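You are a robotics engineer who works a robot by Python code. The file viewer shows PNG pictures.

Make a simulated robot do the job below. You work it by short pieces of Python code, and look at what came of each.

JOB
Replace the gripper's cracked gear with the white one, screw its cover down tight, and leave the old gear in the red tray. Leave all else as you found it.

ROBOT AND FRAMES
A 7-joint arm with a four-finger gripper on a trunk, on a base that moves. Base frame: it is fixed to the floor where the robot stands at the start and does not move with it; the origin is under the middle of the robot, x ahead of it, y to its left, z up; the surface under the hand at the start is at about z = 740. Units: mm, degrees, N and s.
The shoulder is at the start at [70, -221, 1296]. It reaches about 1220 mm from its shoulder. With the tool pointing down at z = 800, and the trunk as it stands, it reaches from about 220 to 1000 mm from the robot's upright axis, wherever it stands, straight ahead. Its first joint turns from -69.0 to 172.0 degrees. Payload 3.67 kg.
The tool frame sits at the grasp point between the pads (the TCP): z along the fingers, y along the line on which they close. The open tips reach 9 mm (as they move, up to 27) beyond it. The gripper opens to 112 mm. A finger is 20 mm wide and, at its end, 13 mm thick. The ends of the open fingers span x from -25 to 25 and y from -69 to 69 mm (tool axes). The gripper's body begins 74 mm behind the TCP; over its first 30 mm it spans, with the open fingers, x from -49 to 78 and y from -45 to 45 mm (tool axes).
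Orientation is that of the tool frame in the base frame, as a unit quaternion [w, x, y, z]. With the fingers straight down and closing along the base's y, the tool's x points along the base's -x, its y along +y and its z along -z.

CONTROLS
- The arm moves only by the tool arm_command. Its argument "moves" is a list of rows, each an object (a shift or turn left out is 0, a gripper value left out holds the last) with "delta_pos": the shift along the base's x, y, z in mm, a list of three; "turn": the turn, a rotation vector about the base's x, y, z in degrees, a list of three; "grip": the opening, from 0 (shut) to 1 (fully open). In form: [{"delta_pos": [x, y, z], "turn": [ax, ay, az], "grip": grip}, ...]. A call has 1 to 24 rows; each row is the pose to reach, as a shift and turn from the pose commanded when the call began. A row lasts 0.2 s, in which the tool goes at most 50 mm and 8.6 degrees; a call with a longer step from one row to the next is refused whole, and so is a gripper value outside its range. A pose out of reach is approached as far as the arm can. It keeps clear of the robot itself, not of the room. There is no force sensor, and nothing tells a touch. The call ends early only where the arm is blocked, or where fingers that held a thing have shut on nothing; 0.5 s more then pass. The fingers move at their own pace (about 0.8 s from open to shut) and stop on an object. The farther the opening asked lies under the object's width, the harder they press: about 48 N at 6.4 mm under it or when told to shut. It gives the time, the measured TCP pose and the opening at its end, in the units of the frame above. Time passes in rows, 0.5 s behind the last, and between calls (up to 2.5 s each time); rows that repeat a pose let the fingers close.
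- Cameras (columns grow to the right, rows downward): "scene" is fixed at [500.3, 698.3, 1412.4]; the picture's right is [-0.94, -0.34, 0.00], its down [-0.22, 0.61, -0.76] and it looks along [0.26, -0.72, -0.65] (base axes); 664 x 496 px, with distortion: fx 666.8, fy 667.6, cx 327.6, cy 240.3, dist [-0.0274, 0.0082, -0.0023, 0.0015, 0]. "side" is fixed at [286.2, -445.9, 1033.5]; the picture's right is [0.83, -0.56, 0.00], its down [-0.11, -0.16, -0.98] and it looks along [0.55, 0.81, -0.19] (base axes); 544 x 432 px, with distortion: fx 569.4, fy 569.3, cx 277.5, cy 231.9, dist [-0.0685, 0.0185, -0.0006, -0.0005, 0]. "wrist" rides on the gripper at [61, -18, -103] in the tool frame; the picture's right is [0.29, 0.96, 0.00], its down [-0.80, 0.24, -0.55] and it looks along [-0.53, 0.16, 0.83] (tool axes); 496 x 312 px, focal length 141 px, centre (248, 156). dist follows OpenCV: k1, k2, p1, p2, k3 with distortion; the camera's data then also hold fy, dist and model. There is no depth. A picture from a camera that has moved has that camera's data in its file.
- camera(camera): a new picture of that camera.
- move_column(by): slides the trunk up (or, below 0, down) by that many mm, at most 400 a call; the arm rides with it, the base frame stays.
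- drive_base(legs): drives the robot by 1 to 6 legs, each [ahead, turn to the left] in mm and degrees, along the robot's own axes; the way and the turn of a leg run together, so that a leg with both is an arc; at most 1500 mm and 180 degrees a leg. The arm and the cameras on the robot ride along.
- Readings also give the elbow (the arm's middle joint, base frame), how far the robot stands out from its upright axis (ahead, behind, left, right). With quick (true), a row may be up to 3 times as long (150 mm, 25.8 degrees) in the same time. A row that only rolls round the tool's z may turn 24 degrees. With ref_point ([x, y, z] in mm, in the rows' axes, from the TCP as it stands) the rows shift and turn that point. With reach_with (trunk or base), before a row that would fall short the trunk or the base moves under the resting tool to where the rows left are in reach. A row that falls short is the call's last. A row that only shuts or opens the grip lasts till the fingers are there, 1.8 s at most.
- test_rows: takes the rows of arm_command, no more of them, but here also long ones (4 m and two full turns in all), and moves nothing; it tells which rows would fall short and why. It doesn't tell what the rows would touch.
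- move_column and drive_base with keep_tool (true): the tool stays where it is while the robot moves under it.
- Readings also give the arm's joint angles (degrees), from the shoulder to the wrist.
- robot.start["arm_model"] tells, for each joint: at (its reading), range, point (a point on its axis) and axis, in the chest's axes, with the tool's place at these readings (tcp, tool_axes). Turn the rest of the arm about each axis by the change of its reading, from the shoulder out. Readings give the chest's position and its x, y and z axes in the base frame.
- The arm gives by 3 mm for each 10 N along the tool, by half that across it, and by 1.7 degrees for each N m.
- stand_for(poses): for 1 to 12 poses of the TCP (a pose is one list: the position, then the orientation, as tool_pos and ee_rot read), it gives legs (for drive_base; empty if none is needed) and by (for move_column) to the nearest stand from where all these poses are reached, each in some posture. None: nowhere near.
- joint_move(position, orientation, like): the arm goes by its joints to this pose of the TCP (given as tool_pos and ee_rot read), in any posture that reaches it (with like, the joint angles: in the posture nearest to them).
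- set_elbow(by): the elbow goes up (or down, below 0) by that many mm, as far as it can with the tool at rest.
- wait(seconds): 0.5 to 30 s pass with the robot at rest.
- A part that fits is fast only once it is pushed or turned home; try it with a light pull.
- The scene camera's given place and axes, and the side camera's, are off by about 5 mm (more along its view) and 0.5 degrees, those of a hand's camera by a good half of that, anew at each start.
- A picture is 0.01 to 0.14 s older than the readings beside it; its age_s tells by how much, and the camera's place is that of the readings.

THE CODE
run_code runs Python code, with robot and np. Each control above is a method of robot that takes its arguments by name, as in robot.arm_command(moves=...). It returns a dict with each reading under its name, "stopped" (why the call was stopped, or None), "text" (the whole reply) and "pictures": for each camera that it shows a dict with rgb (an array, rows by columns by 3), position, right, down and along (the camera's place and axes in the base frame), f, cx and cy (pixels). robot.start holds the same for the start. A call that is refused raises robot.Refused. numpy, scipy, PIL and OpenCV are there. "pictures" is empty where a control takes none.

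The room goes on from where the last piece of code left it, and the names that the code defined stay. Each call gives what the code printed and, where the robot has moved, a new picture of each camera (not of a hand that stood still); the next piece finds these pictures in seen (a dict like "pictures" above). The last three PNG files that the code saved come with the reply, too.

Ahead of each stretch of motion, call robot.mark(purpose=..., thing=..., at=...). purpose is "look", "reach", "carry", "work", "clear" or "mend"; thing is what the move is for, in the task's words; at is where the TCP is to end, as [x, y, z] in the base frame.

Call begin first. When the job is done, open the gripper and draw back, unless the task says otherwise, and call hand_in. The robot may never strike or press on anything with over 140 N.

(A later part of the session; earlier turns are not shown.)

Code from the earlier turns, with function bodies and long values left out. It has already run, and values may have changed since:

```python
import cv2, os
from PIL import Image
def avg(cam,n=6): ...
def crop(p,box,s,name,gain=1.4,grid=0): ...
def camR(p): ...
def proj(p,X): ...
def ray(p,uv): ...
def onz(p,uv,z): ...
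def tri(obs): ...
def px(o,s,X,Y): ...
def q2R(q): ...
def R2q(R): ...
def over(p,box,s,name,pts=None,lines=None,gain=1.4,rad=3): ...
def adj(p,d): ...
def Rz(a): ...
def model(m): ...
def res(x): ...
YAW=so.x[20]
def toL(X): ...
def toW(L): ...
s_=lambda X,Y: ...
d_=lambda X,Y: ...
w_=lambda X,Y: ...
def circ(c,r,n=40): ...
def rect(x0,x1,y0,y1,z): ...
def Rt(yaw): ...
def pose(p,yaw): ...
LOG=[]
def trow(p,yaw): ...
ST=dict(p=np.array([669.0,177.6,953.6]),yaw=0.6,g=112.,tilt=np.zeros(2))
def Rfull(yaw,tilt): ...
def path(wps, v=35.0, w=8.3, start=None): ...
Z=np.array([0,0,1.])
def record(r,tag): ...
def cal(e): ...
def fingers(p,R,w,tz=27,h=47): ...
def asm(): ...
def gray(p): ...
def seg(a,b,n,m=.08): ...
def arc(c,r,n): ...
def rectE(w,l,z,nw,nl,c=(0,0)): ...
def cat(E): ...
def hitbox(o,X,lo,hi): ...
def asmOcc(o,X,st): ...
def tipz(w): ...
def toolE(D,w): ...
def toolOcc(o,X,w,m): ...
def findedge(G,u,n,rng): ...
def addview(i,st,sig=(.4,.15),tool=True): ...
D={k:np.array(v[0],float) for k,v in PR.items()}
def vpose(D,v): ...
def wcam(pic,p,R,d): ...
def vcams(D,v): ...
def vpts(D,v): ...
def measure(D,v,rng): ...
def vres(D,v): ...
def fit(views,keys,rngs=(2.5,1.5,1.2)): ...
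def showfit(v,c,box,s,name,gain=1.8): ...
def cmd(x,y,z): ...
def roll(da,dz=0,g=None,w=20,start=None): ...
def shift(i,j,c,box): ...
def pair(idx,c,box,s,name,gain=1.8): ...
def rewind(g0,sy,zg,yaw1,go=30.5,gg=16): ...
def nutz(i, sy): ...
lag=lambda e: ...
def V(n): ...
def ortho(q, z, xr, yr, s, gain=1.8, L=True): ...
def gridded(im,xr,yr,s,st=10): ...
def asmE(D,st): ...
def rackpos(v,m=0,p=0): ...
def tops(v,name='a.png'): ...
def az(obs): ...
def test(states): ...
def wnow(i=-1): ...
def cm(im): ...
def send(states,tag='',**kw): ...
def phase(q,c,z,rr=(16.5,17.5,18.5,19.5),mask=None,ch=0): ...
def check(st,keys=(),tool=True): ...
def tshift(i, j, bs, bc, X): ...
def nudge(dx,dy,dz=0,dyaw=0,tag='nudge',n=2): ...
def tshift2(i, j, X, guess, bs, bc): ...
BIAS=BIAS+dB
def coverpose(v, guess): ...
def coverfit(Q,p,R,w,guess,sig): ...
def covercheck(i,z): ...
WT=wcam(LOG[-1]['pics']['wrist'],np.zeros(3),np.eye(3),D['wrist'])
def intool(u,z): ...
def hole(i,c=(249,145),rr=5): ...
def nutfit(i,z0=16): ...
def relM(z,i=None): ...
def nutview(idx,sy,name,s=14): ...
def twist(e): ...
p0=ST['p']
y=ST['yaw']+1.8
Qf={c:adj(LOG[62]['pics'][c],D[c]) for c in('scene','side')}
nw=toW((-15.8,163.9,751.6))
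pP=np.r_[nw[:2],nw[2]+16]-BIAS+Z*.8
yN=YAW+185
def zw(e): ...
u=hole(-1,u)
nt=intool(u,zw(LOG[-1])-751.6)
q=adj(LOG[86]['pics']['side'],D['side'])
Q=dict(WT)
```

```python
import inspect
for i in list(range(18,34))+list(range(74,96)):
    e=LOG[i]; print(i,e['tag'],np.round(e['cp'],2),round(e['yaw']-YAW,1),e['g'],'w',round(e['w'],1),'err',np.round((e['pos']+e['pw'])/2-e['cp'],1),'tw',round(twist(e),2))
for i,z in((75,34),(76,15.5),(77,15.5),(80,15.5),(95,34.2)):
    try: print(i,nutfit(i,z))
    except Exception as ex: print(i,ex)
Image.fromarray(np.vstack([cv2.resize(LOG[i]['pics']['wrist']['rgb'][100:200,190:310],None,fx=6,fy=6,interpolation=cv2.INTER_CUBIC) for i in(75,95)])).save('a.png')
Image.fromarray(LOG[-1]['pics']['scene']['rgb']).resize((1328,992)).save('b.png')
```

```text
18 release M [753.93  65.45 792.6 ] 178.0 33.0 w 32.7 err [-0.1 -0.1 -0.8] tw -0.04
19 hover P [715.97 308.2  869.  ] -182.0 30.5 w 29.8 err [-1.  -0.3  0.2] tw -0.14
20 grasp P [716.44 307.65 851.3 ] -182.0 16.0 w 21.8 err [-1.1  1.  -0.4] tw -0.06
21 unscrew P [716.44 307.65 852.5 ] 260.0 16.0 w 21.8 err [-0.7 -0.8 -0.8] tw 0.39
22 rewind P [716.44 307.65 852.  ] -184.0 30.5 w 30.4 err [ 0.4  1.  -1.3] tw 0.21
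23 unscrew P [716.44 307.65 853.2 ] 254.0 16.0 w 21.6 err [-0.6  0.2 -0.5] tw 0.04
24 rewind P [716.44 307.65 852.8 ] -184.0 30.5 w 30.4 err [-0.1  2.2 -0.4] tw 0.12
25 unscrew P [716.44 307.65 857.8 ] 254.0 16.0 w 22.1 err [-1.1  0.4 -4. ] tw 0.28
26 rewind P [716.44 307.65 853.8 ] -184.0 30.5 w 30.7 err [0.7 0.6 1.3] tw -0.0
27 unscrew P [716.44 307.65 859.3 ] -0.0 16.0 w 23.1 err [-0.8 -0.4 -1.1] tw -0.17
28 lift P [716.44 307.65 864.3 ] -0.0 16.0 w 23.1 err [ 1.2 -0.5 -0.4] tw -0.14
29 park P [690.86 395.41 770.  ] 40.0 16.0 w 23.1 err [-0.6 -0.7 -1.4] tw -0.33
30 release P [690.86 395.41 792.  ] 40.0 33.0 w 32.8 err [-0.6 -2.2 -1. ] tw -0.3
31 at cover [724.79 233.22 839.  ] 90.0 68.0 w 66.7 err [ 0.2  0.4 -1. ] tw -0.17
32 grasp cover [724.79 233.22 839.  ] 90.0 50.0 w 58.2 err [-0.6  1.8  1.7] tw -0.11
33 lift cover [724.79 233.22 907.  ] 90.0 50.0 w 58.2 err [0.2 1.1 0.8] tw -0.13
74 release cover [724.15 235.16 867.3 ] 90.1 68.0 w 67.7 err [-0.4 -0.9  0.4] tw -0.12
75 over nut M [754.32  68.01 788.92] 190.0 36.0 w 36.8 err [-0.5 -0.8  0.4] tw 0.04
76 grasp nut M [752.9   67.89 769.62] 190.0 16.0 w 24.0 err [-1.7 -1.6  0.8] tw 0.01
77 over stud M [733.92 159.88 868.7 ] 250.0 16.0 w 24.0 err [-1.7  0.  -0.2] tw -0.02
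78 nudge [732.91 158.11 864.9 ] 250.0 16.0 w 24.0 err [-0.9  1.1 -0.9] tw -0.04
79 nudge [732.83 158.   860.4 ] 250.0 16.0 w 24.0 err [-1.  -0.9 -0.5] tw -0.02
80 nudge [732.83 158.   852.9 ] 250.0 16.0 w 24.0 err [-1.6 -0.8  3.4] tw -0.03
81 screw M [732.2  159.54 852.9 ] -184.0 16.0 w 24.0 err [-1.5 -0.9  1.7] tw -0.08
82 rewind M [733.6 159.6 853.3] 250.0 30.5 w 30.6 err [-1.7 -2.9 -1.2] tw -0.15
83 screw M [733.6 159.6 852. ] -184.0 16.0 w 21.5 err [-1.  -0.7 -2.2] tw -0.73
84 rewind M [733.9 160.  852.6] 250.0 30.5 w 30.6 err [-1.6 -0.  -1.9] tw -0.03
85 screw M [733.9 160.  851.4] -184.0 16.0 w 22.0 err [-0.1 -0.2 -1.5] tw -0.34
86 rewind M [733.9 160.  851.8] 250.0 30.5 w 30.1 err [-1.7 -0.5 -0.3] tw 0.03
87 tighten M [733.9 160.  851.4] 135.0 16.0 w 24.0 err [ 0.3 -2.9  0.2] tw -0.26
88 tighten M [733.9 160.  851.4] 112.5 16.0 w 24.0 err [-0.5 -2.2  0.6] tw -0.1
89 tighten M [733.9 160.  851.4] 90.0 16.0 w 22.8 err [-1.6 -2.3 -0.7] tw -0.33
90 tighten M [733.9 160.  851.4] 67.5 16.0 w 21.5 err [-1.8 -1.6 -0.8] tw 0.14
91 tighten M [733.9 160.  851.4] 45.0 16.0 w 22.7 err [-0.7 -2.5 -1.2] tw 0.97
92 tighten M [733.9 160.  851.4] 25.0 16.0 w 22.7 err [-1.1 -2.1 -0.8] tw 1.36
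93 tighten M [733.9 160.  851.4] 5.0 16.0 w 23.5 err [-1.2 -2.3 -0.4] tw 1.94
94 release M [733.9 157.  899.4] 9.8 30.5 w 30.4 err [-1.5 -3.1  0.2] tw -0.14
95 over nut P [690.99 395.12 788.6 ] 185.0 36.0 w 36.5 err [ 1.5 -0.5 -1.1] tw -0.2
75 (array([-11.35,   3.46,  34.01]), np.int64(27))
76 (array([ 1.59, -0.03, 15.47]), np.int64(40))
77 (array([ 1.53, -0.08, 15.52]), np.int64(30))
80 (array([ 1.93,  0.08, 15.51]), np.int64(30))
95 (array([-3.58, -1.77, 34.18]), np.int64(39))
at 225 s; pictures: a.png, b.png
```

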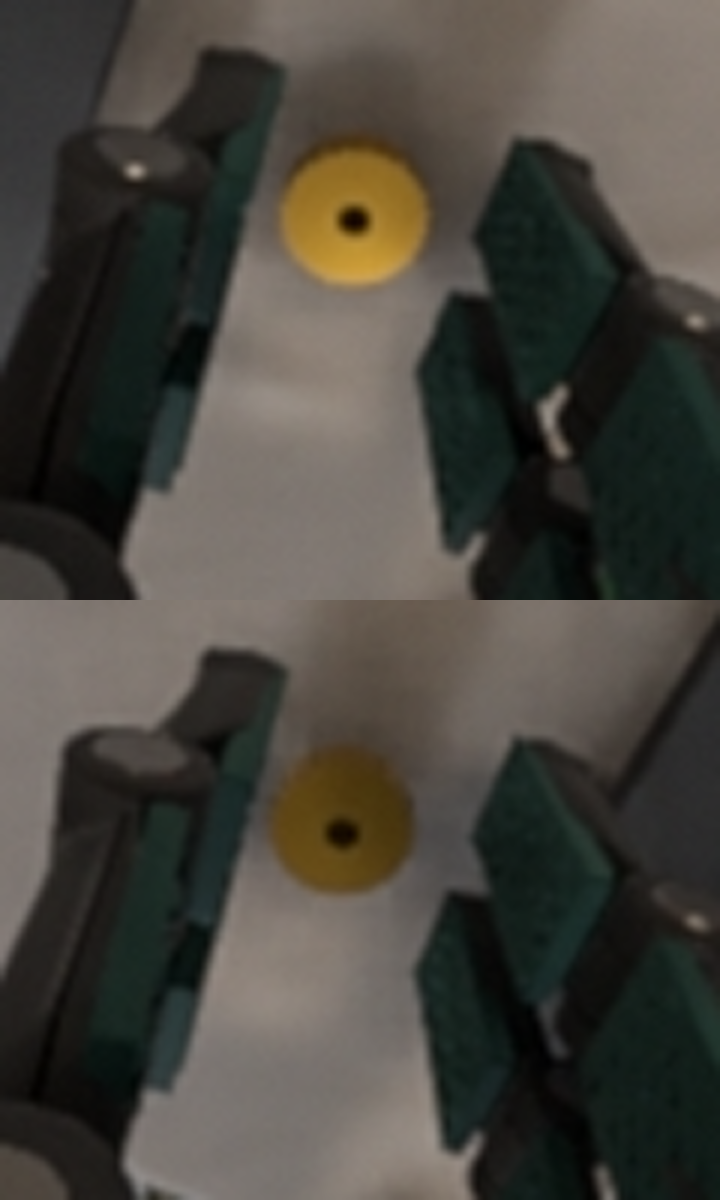

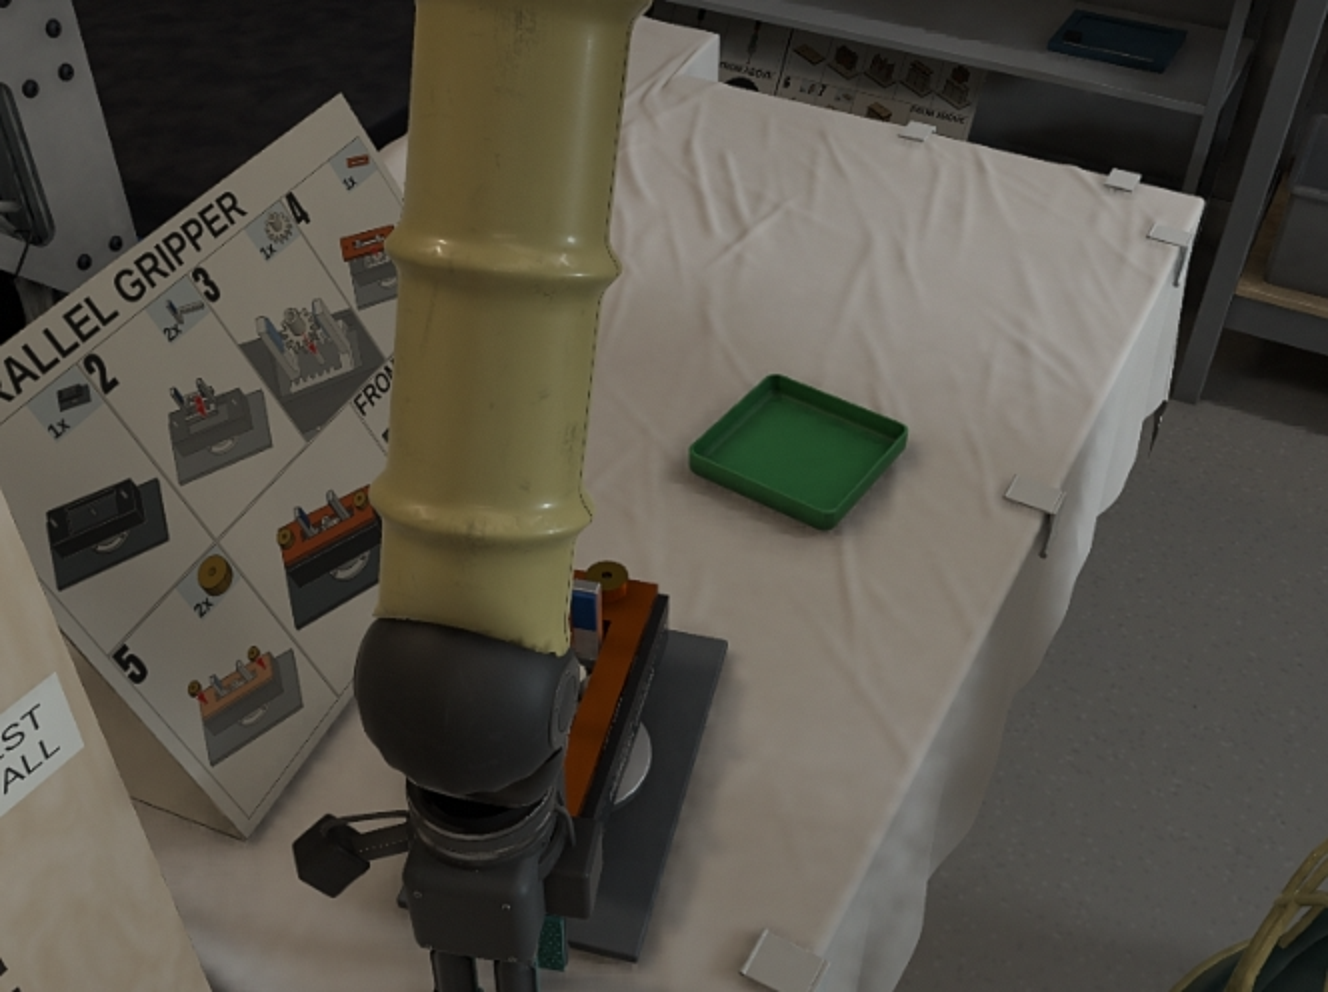

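```python
pP=ST['p']+np.array([-1.9,1.0,-18.5])
robot.mark(purpose='reach',thing='second thumb nut',at=pP.tolist())
send(path([(pP+Z*9,yN,35),(pP,yN,33)],v=12),'at nut P')
e=LOG[-1]; print(e['w'],np.round((e['pos']+e['pw'])/2-e['cp'],1),nutfit(-1,15.5))
Image.fromarray(np.vstack([cv2.resize(LOG[i]['pics']['wrist']['rgb'][100:200,190:310],None,fx=6,fy=6,interpolation=cv2.INTER_CUBIC) for i in(-1,)])).save('a.png')
```

```text
[96] at nut P t=226.4 stop=None cmd=[689.09 396.12 770.1 ] yaw=191.6 dpos=[ 0.21 -1.02 -0.8 ] drot=[-0.2  -0.25 -0.19] w=33.5 j=[111.6, 32.8, 10.4, 98.6, -64.9, -23.9, -95.4] trunk=[-743.0, 97.0]
     by cam: dpos=[ 0.06 -2.01 -0.73] drot=[-0.1  -0.19 -0.25]
33.5 [ 0.1 -1.5 -0.8] (array([-0.54, -1.  , 15.53]), np.int64(38))
at 226 s; pictures: scene, wrist, side, a.png
```

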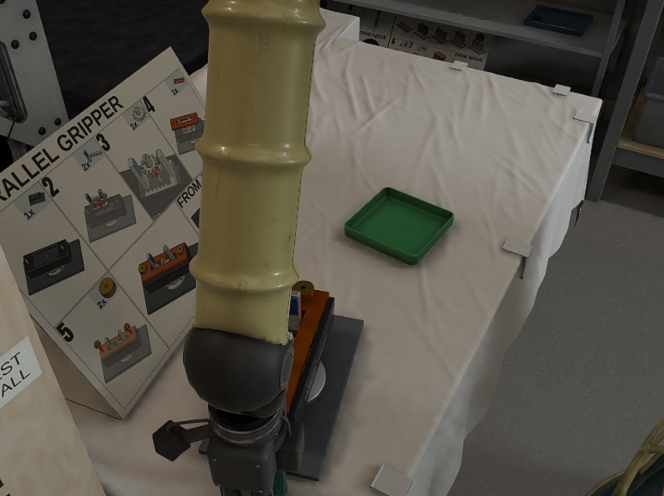

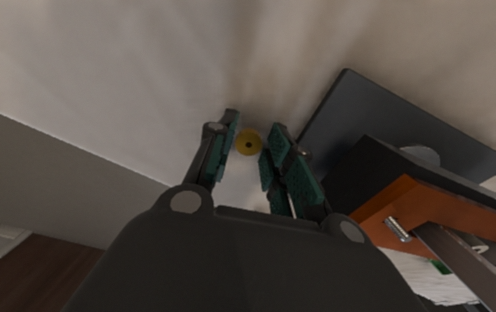

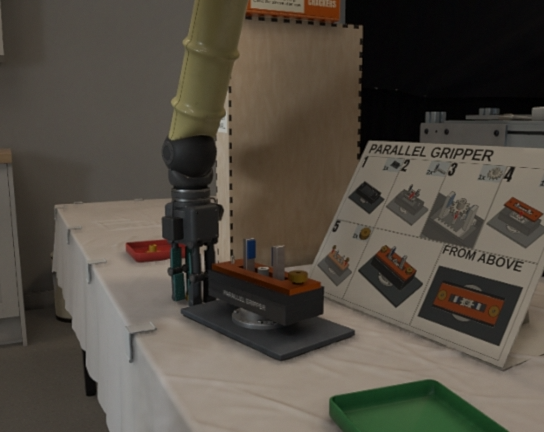

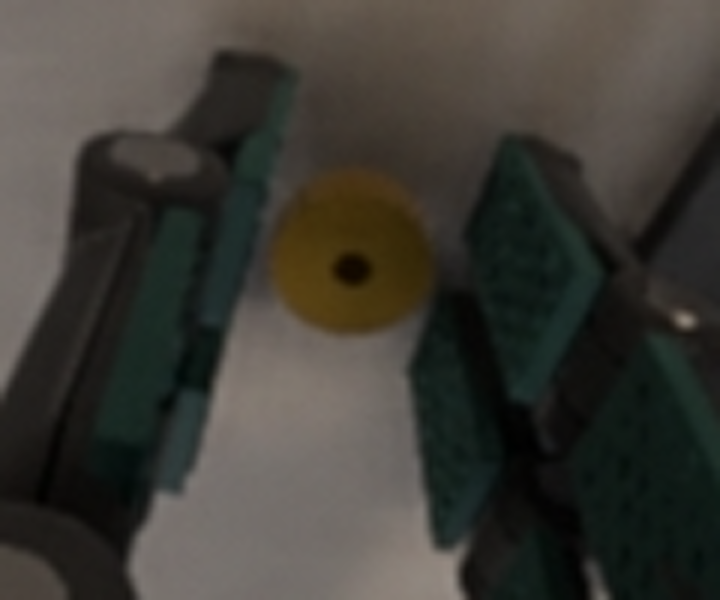

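```python
send([(ST['p'],yN,16)],'grasp nut P')
e=LOG[-1]; print(e['w'],np.round((e['pos']+e['pw'])/2-e['cp'],1),nutfit(-1,15.5),hole(-1),[ (i,hole(i)) for i in (20,21,23,25,27,28)])
Image.fromarray(np.hstack([cv2.resize(LOG[i]['pics']['wrist']['rgb'][110:190,210:290],None,fx=8,fy=8,interpolation=cv2.INTER_CUBIC) for i in(23,-1)])).save('a.png')
```

```text
[97] grasp nut P t=227.2 stop=None cmd=[689.09 396.12 770.1 ] yaw=191.6 dpos=[ 0.01 -1.32 -0.4 ] drot=[-0.2  -0.25 -0.08] w=22.1 j=[111.6, 32.9, 10.4, 98.7, -64.8, -24.0, -95.6] trunk=[-743.0, 97.0]
     by cam: dpos=[-0.18 -2.29 -0.36] drot=[-0.07 -0.1  -0.22]
22.1 [-0.1 -1.8 -0.4] (array([-0.19, -0.14, 15.5 ]), np.int64(24)) [249.06 144.1 ] [(20, array([249.55, 145.14])), (21, array([249.31, 145.05])), (23, array([249.07, 145.06])), (25, array([249.03, 145.24])), (27, array([249.17, 145.25])), (28, array([249.16, 145.25]))]
at 227 s; pictures: scene, wrist, side, a.png
```

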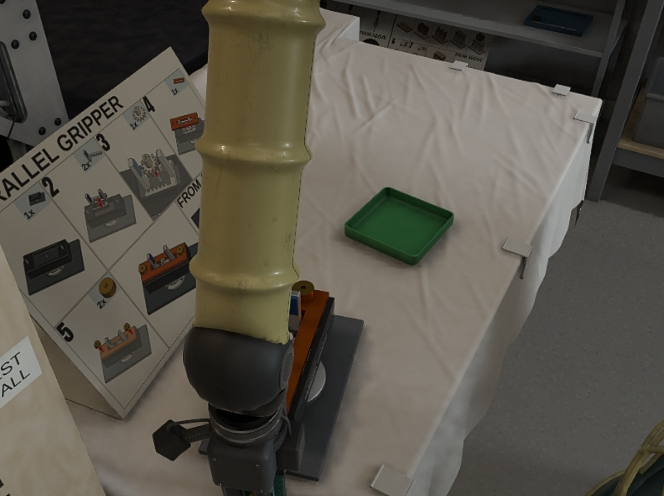

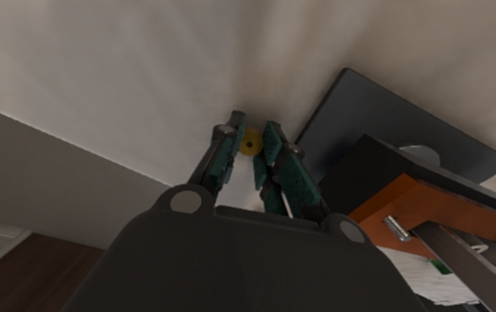

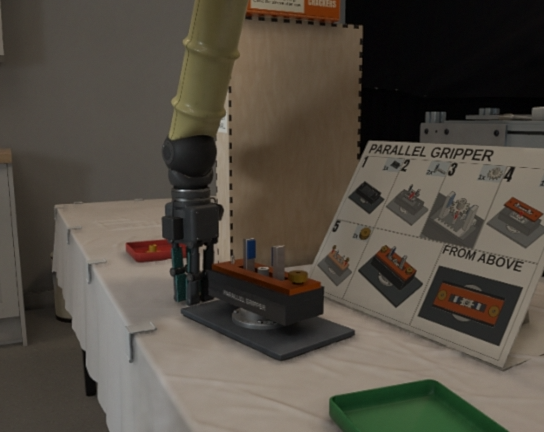

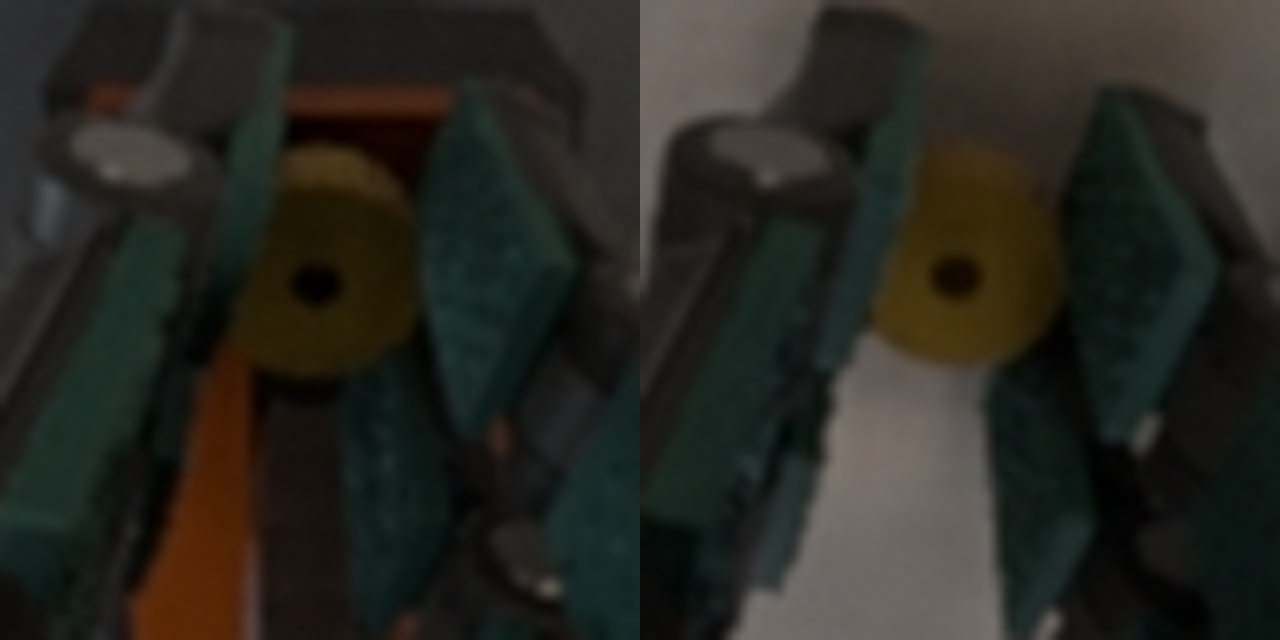

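```python
cP=np.array([717.2,308.5]); hP=np.r_[cP,867.0]; y1=YAW+254
robot.mark(purpose='carry',thing='second thumb nut',at=[717.2,308.5,853.0])
p0=ST['p'].copy()
send(path([(p0+Z*45,yN+5,16),(cmd(-13,155,862),yN+22,16),(cmd(-3,100,883),yN+52,16),(cmd(0.2,77,879),y1-2,16),(hP,y1,16)],v=30),'over stud P')
e=LOG[-1]; print(e['w'],np.round((e['pos']+e['pw'])/2-e['cp'],1),nutfit(-1,15.5),hole(-1))
Image.fromarray(np.hstack([cv2.resize(LOG[i]['pics']['wrist']['rgb'][110:190,210:290],None,fx=8,fy=8,interpolation=cv2.INTER_CUBIC) for i in(23,-1)])).save('a.png')
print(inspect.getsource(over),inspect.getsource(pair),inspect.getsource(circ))
```

```text
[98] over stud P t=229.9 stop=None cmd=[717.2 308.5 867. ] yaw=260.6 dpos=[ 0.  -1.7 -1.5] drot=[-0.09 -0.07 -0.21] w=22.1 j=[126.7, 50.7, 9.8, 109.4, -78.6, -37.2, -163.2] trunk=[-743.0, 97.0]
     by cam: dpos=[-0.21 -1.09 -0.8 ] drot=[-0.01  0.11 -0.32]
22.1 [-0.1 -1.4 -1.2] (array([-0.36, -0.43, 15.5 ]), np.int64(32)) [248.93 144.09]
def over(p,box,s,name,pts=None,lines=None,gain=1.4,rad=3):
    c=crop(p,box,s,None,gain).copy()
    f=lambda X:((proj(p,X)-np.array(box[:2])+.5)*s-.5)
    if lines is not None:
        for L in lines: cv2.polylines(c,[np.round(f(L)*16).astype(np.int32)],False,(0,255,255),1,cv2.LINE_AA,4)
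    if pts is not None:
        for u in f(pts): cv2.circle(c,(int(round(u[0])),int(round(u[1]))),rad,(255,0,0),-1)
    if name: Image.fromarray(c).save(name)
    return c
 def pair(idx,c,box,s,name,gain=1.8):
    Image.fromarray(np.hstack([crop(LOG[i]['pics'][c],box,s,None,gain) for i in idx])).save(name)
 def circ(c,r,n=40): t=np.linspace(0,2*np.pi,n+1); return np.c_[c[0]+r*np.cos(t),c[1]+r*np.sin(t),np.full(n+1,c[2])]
at 230 s; pictures: scene, wrist, side, a.png
```

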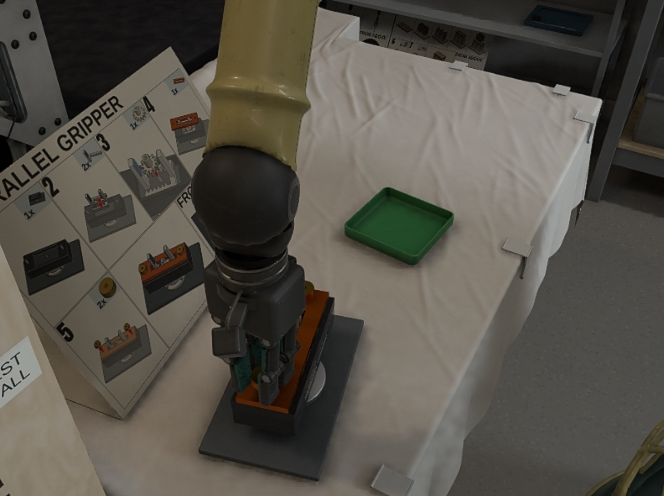

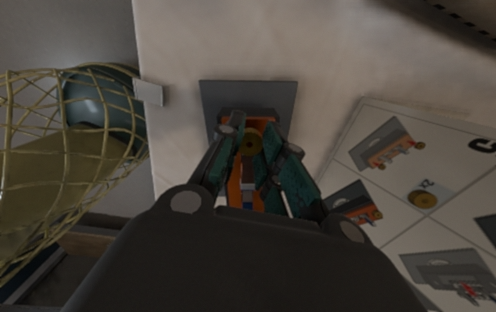

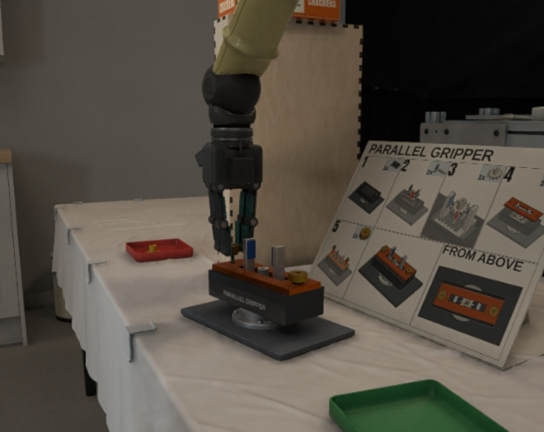

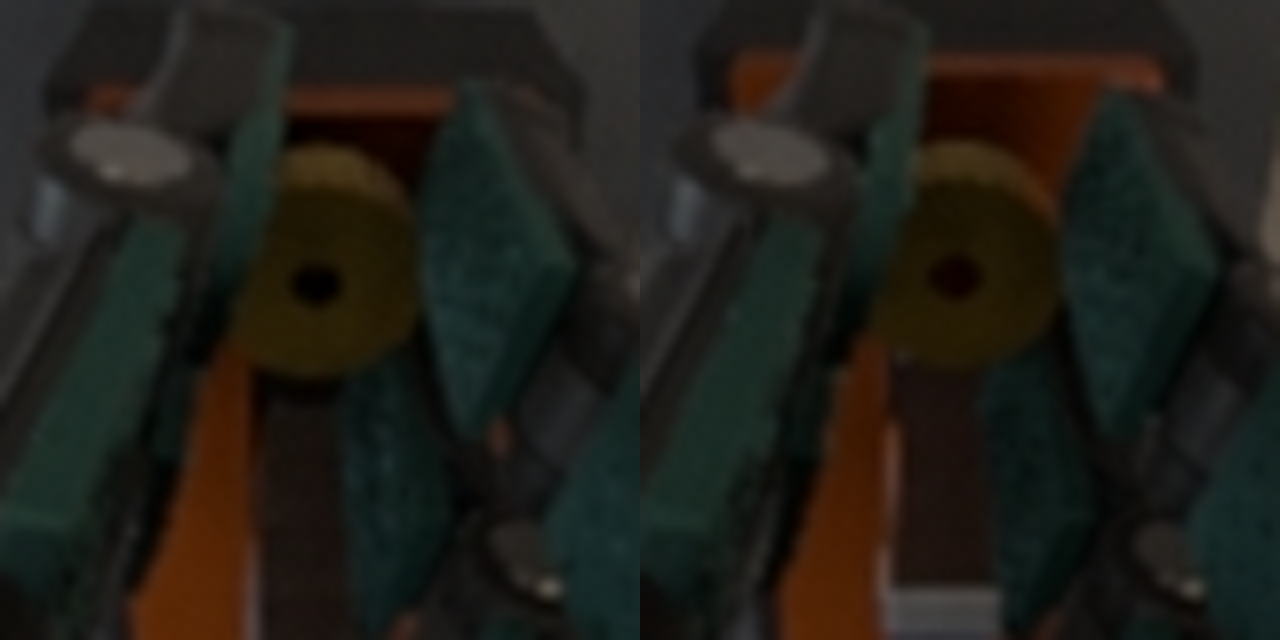

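```python
for i in(23,25):
    for X,bs,bc in((toW((0,74.7,865)),(208,200,258,238),(228,360,290,392)),(toW((0,74.7,900)),(205,175,262,225),(225,320,298,375))):
        try:
            d=tshift2(i,-1,X,np.array([0,0,13.]),bs,bc); print(i,np.round(d,2),'local',np.round(Rz(-YAW)@d,2))
        except Exception as ex: print(ex)
print('stand',shift(23,-1,'scene',(195,430,330,485)),shift(23,-1,'side',(180,290,360,362)))
Ls=[toW([(0,74.7,812),(0,74.7,818)]),toW([(0,74.7,856),(0,74.7,862)])]
Image.fromarray(np.hstack([over(adj(LOG[i]['pics']['side'],D['side']),(212,228,256,272),14,None,lines=Ls,gain=2.6) for i in(23,-1)])).save('a.png')
Image.fromarray(np.hstack([over(adj(LOG[i]['pics']['scene'],D['scene']),(232,362,282,412),13,None,lines=[circ(toW((0,74.7,z)),13.1)],gain=2.6) for i,z in((23,836),(-1,zw(LOG[-1])-16))])).save('b.png')
```

```text
23 [ 2.14 -1.22 14.83] local [ 1.99 -1.46 14.83]
23 [ 1.64  0.98 16.91] local [ 1.74  0.79 16.91]
25 [ 1.9  -1.3  14.36] local [ 1.74 -1.51 14.36]
25 [ 1.02  1.02 16.46] local [ 1.13  0.9  16.46]
stand (array([ 0.12, -0.16], dtype=float32), 0.998) (array([-0.04,  0.12], dtype=float32), 0.963)
at 230 s; pictures: a.png, b.png
```

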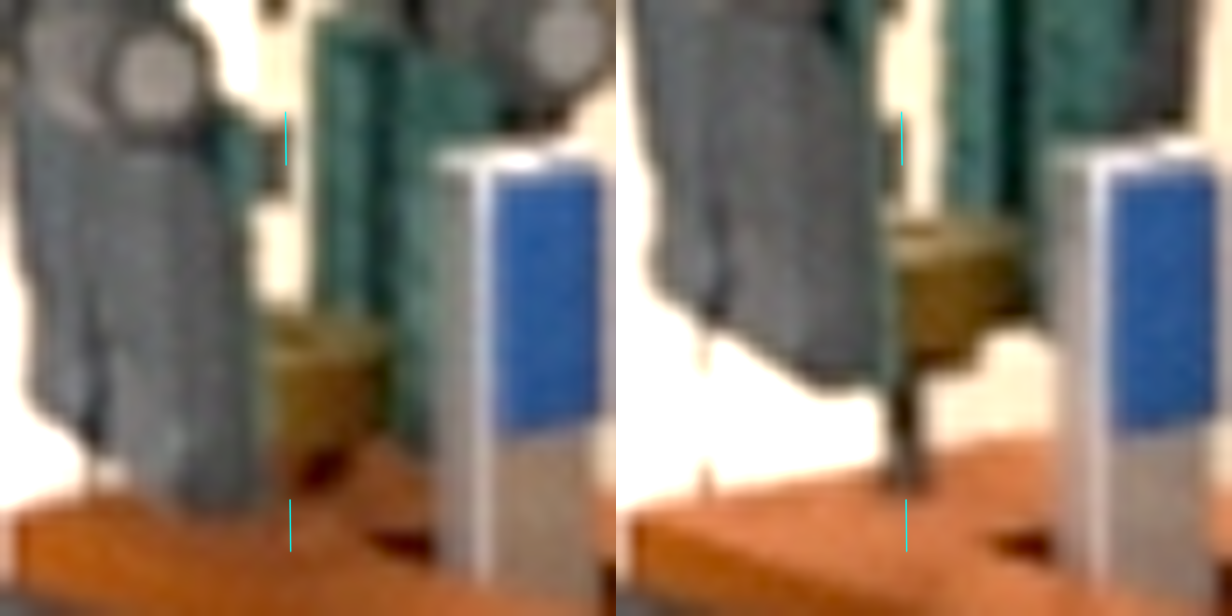

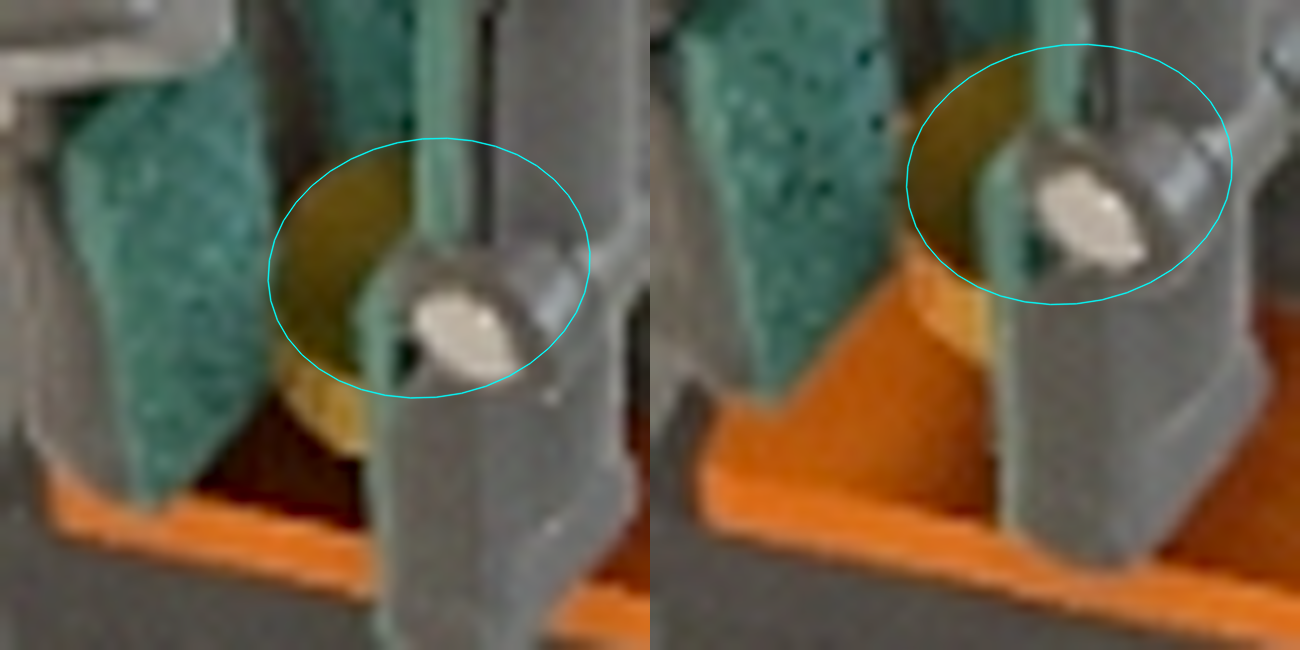

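```python
def pshift(i,j,c,b,g):
    a=gray(LOG[i]['pics'][c]).astype(np.float32); bb=gray(LOG[j]['pics'][c]).astype(np.float32); x0,y0,x1,y1=b
    M=np.array([[1,0,x0+g[0]],[0,1,y0+g[1]]],np.float32)
    cc,M=cv2.findTransformECC(a[y0:y1,x0:x1],bb,M,cv2.MOTION_TRANSLATION,(3,80,1e-6),None,1)
    return M[:,2]-[x0,y0],cc
def offP(j,dz,i=23):
    X=toW((-15,80,865)); g=np.array([0,0,dz]); J=[];d=[]
    for c,b in(('side',(216,228,228,238)),('scene',(261,382,274,393))):
        q=adj(LOG[i]['pics'][c],D[c]); u0=proj(q,X)[0]; u1=proj(q,X+g)[0]; J.append((proj(q,X+g+np.eye(3))-u1).T)
        s,cc=pshift(i,j,c,b,u1-u0); d+=list(s-(u1-u0)); print(c,np.round(s,2),round(cc,3))
    r=np.linalg.lstsq(np.vstack(J),np.array(d),rcond=None)
    return np.round(Rz(-YAW)@(g+r[0]),2),r[1]
print(offP(-1,13.),offP(-1,13.,25))
# hand camera: where the cover's end edge and corners fall, in the tool frame
q=dict(WT)
for i in(23,25,-1):
    e=LOG[i]; q['rgb']=e['pics']['wrist']['rgb']; im=q['rgb'].astype(float); G=im[...,0]
    print(i,zw(e),np.round(G[112:126,247:256].mean(1),0))
pair([23,-1],'wrist',(190,70,310,150),6,'a.png')
```

```text
side [ 0.57 -8.99] 0.989
scene [-1.92 -8.98] 0.948
side [ 0.44 -8.53] 0.986
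scene [-1.98 -8.68] 0.955
(array([ 1.26, -0.05, 13.86]), array([0.])) (array([ 1.28, -0.03, 13.28]), array([0.04]))
23 850.9604011027686 [29. 30. 30. 30. 30. 30. 30. 32. 42. 59. 69. 65. 38. 17.]
25 852.0948002944524 [25. 26. 25. 25. 25. 26. 26. 29. 40. 57. 63. 55. 32. 16.]
-1 864.1491451252066 [28. 27. 29. 33. 46. 64. 66. 51. 37. 34. 32. 32. 31. 30.]
at 230 s; pictures: a.png
```

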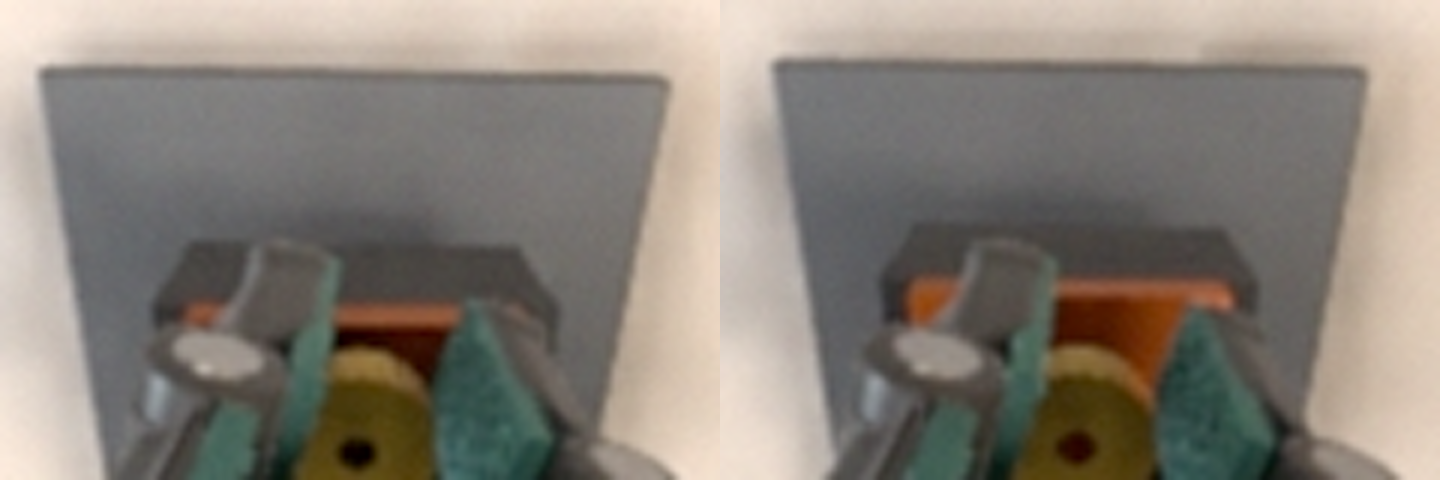

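```python
d=Rz(YAW)@np.array([-1.2,-0.3,0]); cP=(ST['p']+d)[:2]
send([(np.r_[cP,865.5],y1,16),(np.r_[cP,863],y1,16),(np.r_[cP,860],y1,16),(np.r_[cP,858],y1,16)],'onto stud P')
e=LOG[-1]; print(e['w'],'lag',lag(e),zw(e),hole(-1),offP(-1,5.))
Image.fromarray(np.hstack([over(adj(LOG[i]['pics']['side'],D['side']),(212,228,256,272),14,None,lines=Ls,gain=2.6) for i in(23,-1)])).save('a.png')
```

```text
[99] onto stud P t=230.9 stop=None cmd=[716.04 308.06 858.  ] yaw=260.6 dpos=[-0.24  0.24 -0.5 ] drot=[ 0.24 -0.1  -0.21] w=22.1 j=[125.5, 50.7, 10.2, 109.3, -79.9, -36.6, -162.0] trunk=[-743.0, 97.0]
     by cam: dpos=[-3.3  -0.54  0.3 ] drot=[ 0.11 -0.17 -0.36]
side [-0.32 -2.87] 0.989
scene [ 0.34 -3.4 ] 0.952
22.1 lag 0.10145035601954078 856.1985496439804 [249.03 144.25] (array([-0.56, -0.54,  4.81]), array([0.07]))
at 231 s; pictures: scene, wrist, side, a.png
```

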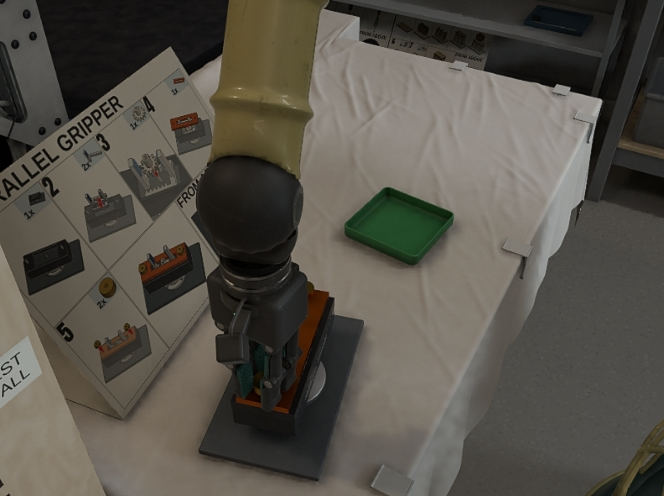

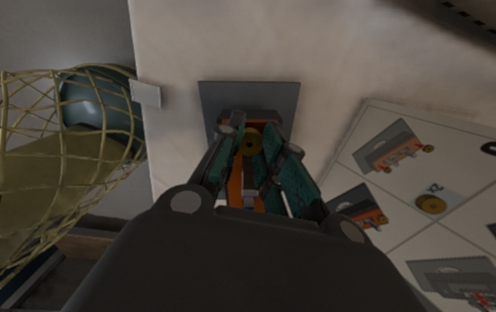

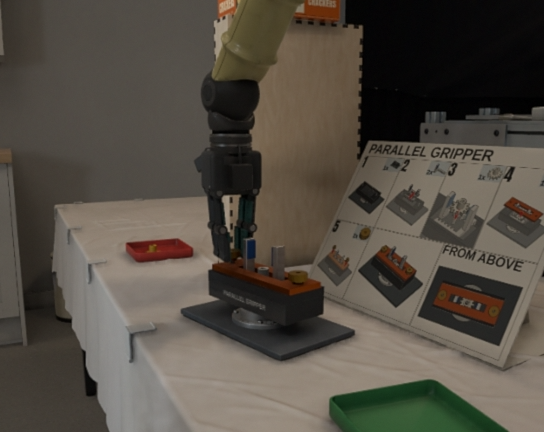

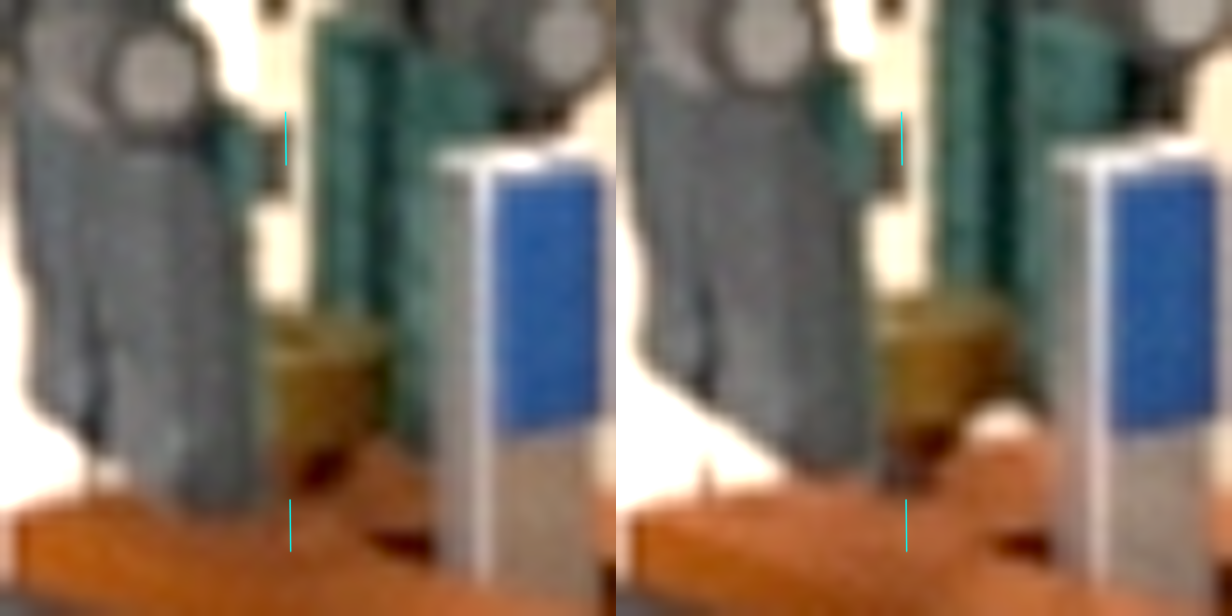

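```python
cP=cP+[0.3,0.2]
robot.mark(purpose='work',thing='second thumb nut',at=[cP[0],cP[1],853.0])
s0=(np.r_[cP,853.4],y1,16)
send([(np.r_[cP,855.5],y1,16),s0],'press P')
e=LOG[-1]; print('lag',lag(e),zw(e),hole(-1)); o=offP(-1,3.); print(o)
if o[0][2]<4.7:
    send(roll(-438,-0.3,w=21),'screw P')
    e=LOG[-1]; print(e['w'],'lag',lag(e),zw(e),hole(-1),twist(e))
print('stand',shift(0,-1,'scene',(195,430,330,485)))
pair([26,-1],'side',(212,228,256,272),14,'a.png',2.6)
```

```text
[100] press P t=231.4 stop=None cmd=[716.34 308.26 853.4 ] yaw=260.6 dpos=[-1.34 -0.66  2.  ] drot=[ 0.16 -0.01 -0.21] w=22.1 j=[125.1, 50.6, 10.5, 109.0, -79.6, -36.6, -162.3] trunk=[-743.0, 97.0]
     by cam: dpos=[-1.67  0.44  1.63] drot=[ 0.16 -0.01 -0.45]
lag -1.8125357131756346 853.5125357131756 [249.19 144.2 ]
side [-0.36 -2.17] 0.991
scene [ 0.16 -2.2 ] 0.97
(array([-0.43, -0.01,  3.56]), array([0.02]))
[101] screw P t=236.4 stop=None cmd=[716.34 308.26 853.1 ] yaw=-177.4 dpos=[-1.84 -0.46  1.7 ] drot=[ 0.01 -0.34 -0.03] w=21.8 j=[114.6, -2.1, -31.8, 109.0, 74.1, -30.6, 153.8] trunk=[-743.0, 97.0]
     by cam: dpos=[0.57 0.16 1.04] drot=[ 0.09 -0.32 -0.06]
21.8 lag -1.3677879753090565 852.767787975309 [249.37 144.61] -0.0446833658310083
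stand (array([ 0.26, -0.11], dtype=float32), 0.997)
at 236 s; pictures: scene, wrist, side, a.png
```

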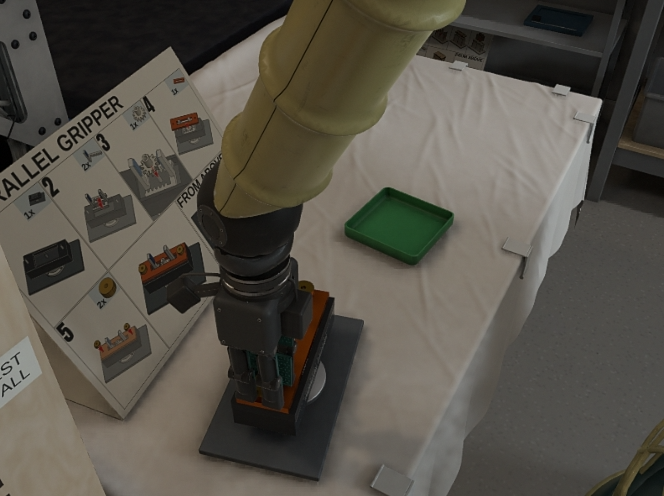

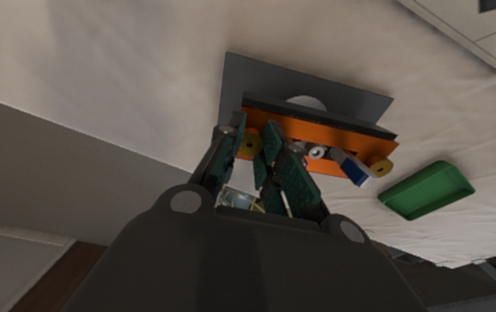

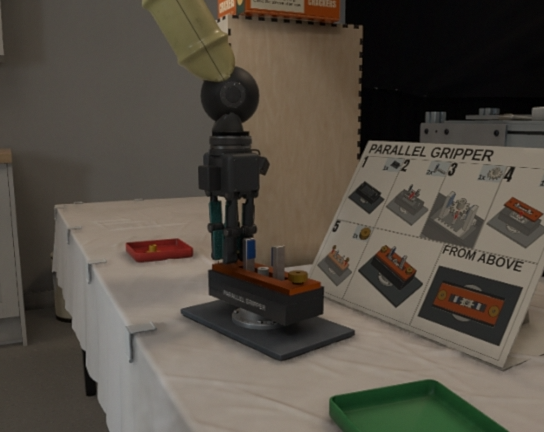

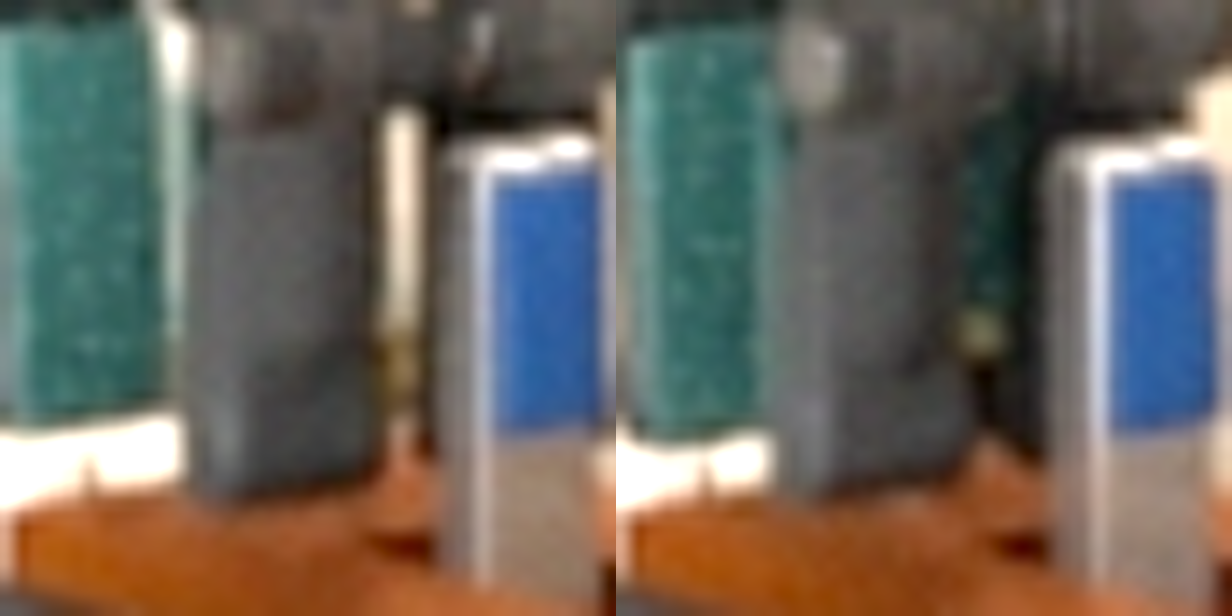

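```python
cP=np.array([716.7,308.3])
a,b_=rewind(cP,+1,853.2,y1); send(a,'rewind P')
e=LOG[-1]; print(e['w'],'lag',lag(e),zw(e),hole(-1),nutfit(-1,15))
Image.fromarray(np.hstack([over(adj(LOG[i]['pics']['side'],D['side']),(224,242,246,270),16,None,lines=[toW([(6,68,z),(9,66,z)]) for z in(833.7,835.7,837.7)],gain=2.8) for i in(23,25,100,-1)])).save('a.png')
```

```text
[102] rewind P t=242.1 stop=None cmd=[716.7 308.3 853.2] yaw=260.6 dpos=[-1.8 -4.3 -0.2] drot=[ 0.07 -0.09  0.04] w=30.8 j=[124.8, 51.4, 11.0, 109.2, -80.8, -37.0, -162.1] trunk=[-743.0, 97.0]
     by cam: dpos=[-2.49 -3.56  0.44] drot=[ 0.04  0.11 -0.03]
30.8 lag -0.12119515046856577 851.6211951504686 [249.95 143.54] (array([ 1.61,  0.51, 14.95]), np.int64(44))
at 242 s; pictures: scene, wrist, side, a.png
```

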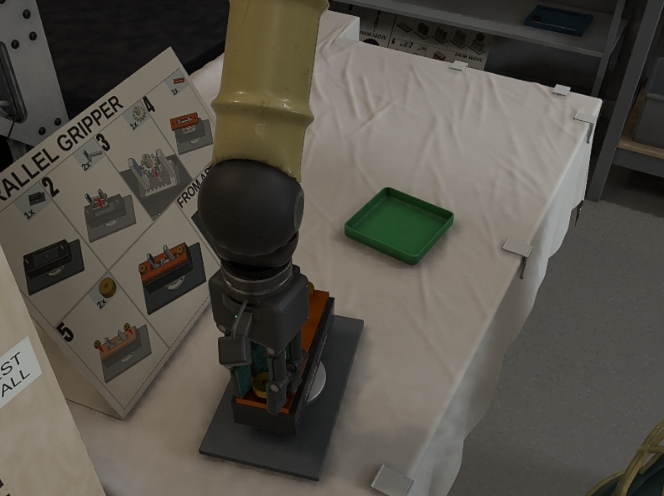

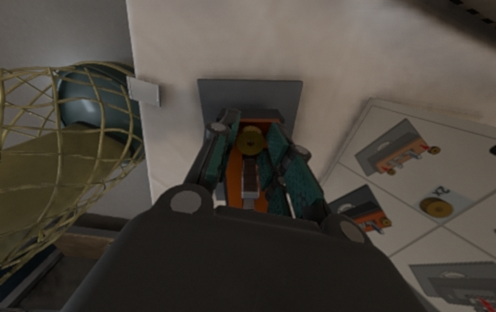

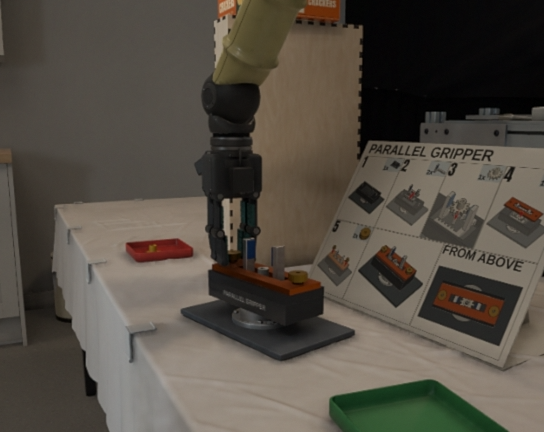

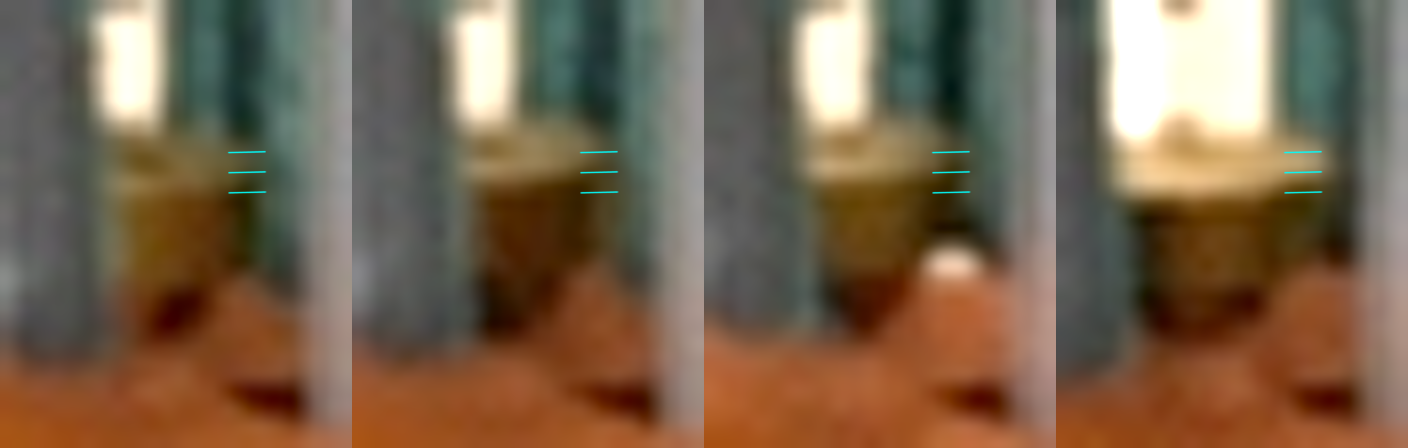

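```python
pg=np.r_[cP+[0.2,1.6],853.2]; cP=np.array([716.9,308.7])
s0=(pg,y1,16)
send([(pg,y1,27.5),s0]+path([(np.r_[cP,852.0],YAW-184,16)],w=22,start=s0),'screw P',quick=True) if False else None
rows=[(pg,y1,27.5),s0]+roll(-438,-1.2,w=22,start=s0)
print(len(rows))
```

```text
24
at 242 s; pictures: none, as the robot has not moved
```

```python
rows=[(pg,y1,27.5),s0]+path([(np.r_[cP,852.0],YAW-184,16)],w=22,start=s0)
send(rows,'screw P')
e=LOG[-1]; print(e['w'],'lag',lag(e),zw(e),hole(-1),'twist',twist(e))
if abs(twist(e))<0.8 and e['w']>19:
    a,b_=rewind(cP+[0,0.6],+1,852.5,y1); send(a,'rewind P')
    e=LOG[-1]; print(e['w'],'lag',lag(e),zw(e),hole(-1),nutfit(-1,15))
print('stand',shift(0,-1,'scene',(195,430,330,485)))
Image.fromarray(np.hstack([over(adj(LOG[i]['pics']['side'],D['side']),(224,232,262,270),14,None,lines=[toW([(6,68,z),(9,66,z)]) for z in(833.7,835.7,837.7)],gain=2.8) for i in(102,-1)])).save('a.png')
```

```text
[103] screw P t=247.5 stop=None cmd=[716.9 308.7 852. ] yaw=-177.4 dpos=[-0.9 -1.3 -0.8] drot=[ 0.    0.   -0.38] w=22.5 j=[114.9, -0.9, -30.7, 108.7, 72.3, -29.4, 155.3] trunk=[-743.0, 97.0]
     by cam: dpos=[ 0.08 -0.6  -1.01] drot=[ 0.09 -0.07 -0.61]
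22.5 lag 0.9034997219415573 849.3965002780584 [249.58 145.08] twist -0.49331462212871324
[104] rewind P t=253.0 stop=None cmd=[716.9 309.3 852.5] yaw=260.6 dpos=[-0.6  0.6 -2.1] drot=[ 0.07 -0.09  0.04] w=30.7 j=[123.9, 51.6, 12.2, 108.5, -80.7, -37.8, -162.1] trunk=[-743.0, 97.0]
     by cam: dpos=[-0.18  0.55 -2.14] drot=[-0.06  0.06 -0.11]
30.7 lag 2.121978245244918 848.678021754755 [248.12 147.15] (array([-3.6 ,  0.04, 14.96]), np.int64(42))
stand (array([ 0.38, -0.15], dtype=float32), 0.995)
at 253 s; pictures: scene, wrist, side, a.png
```

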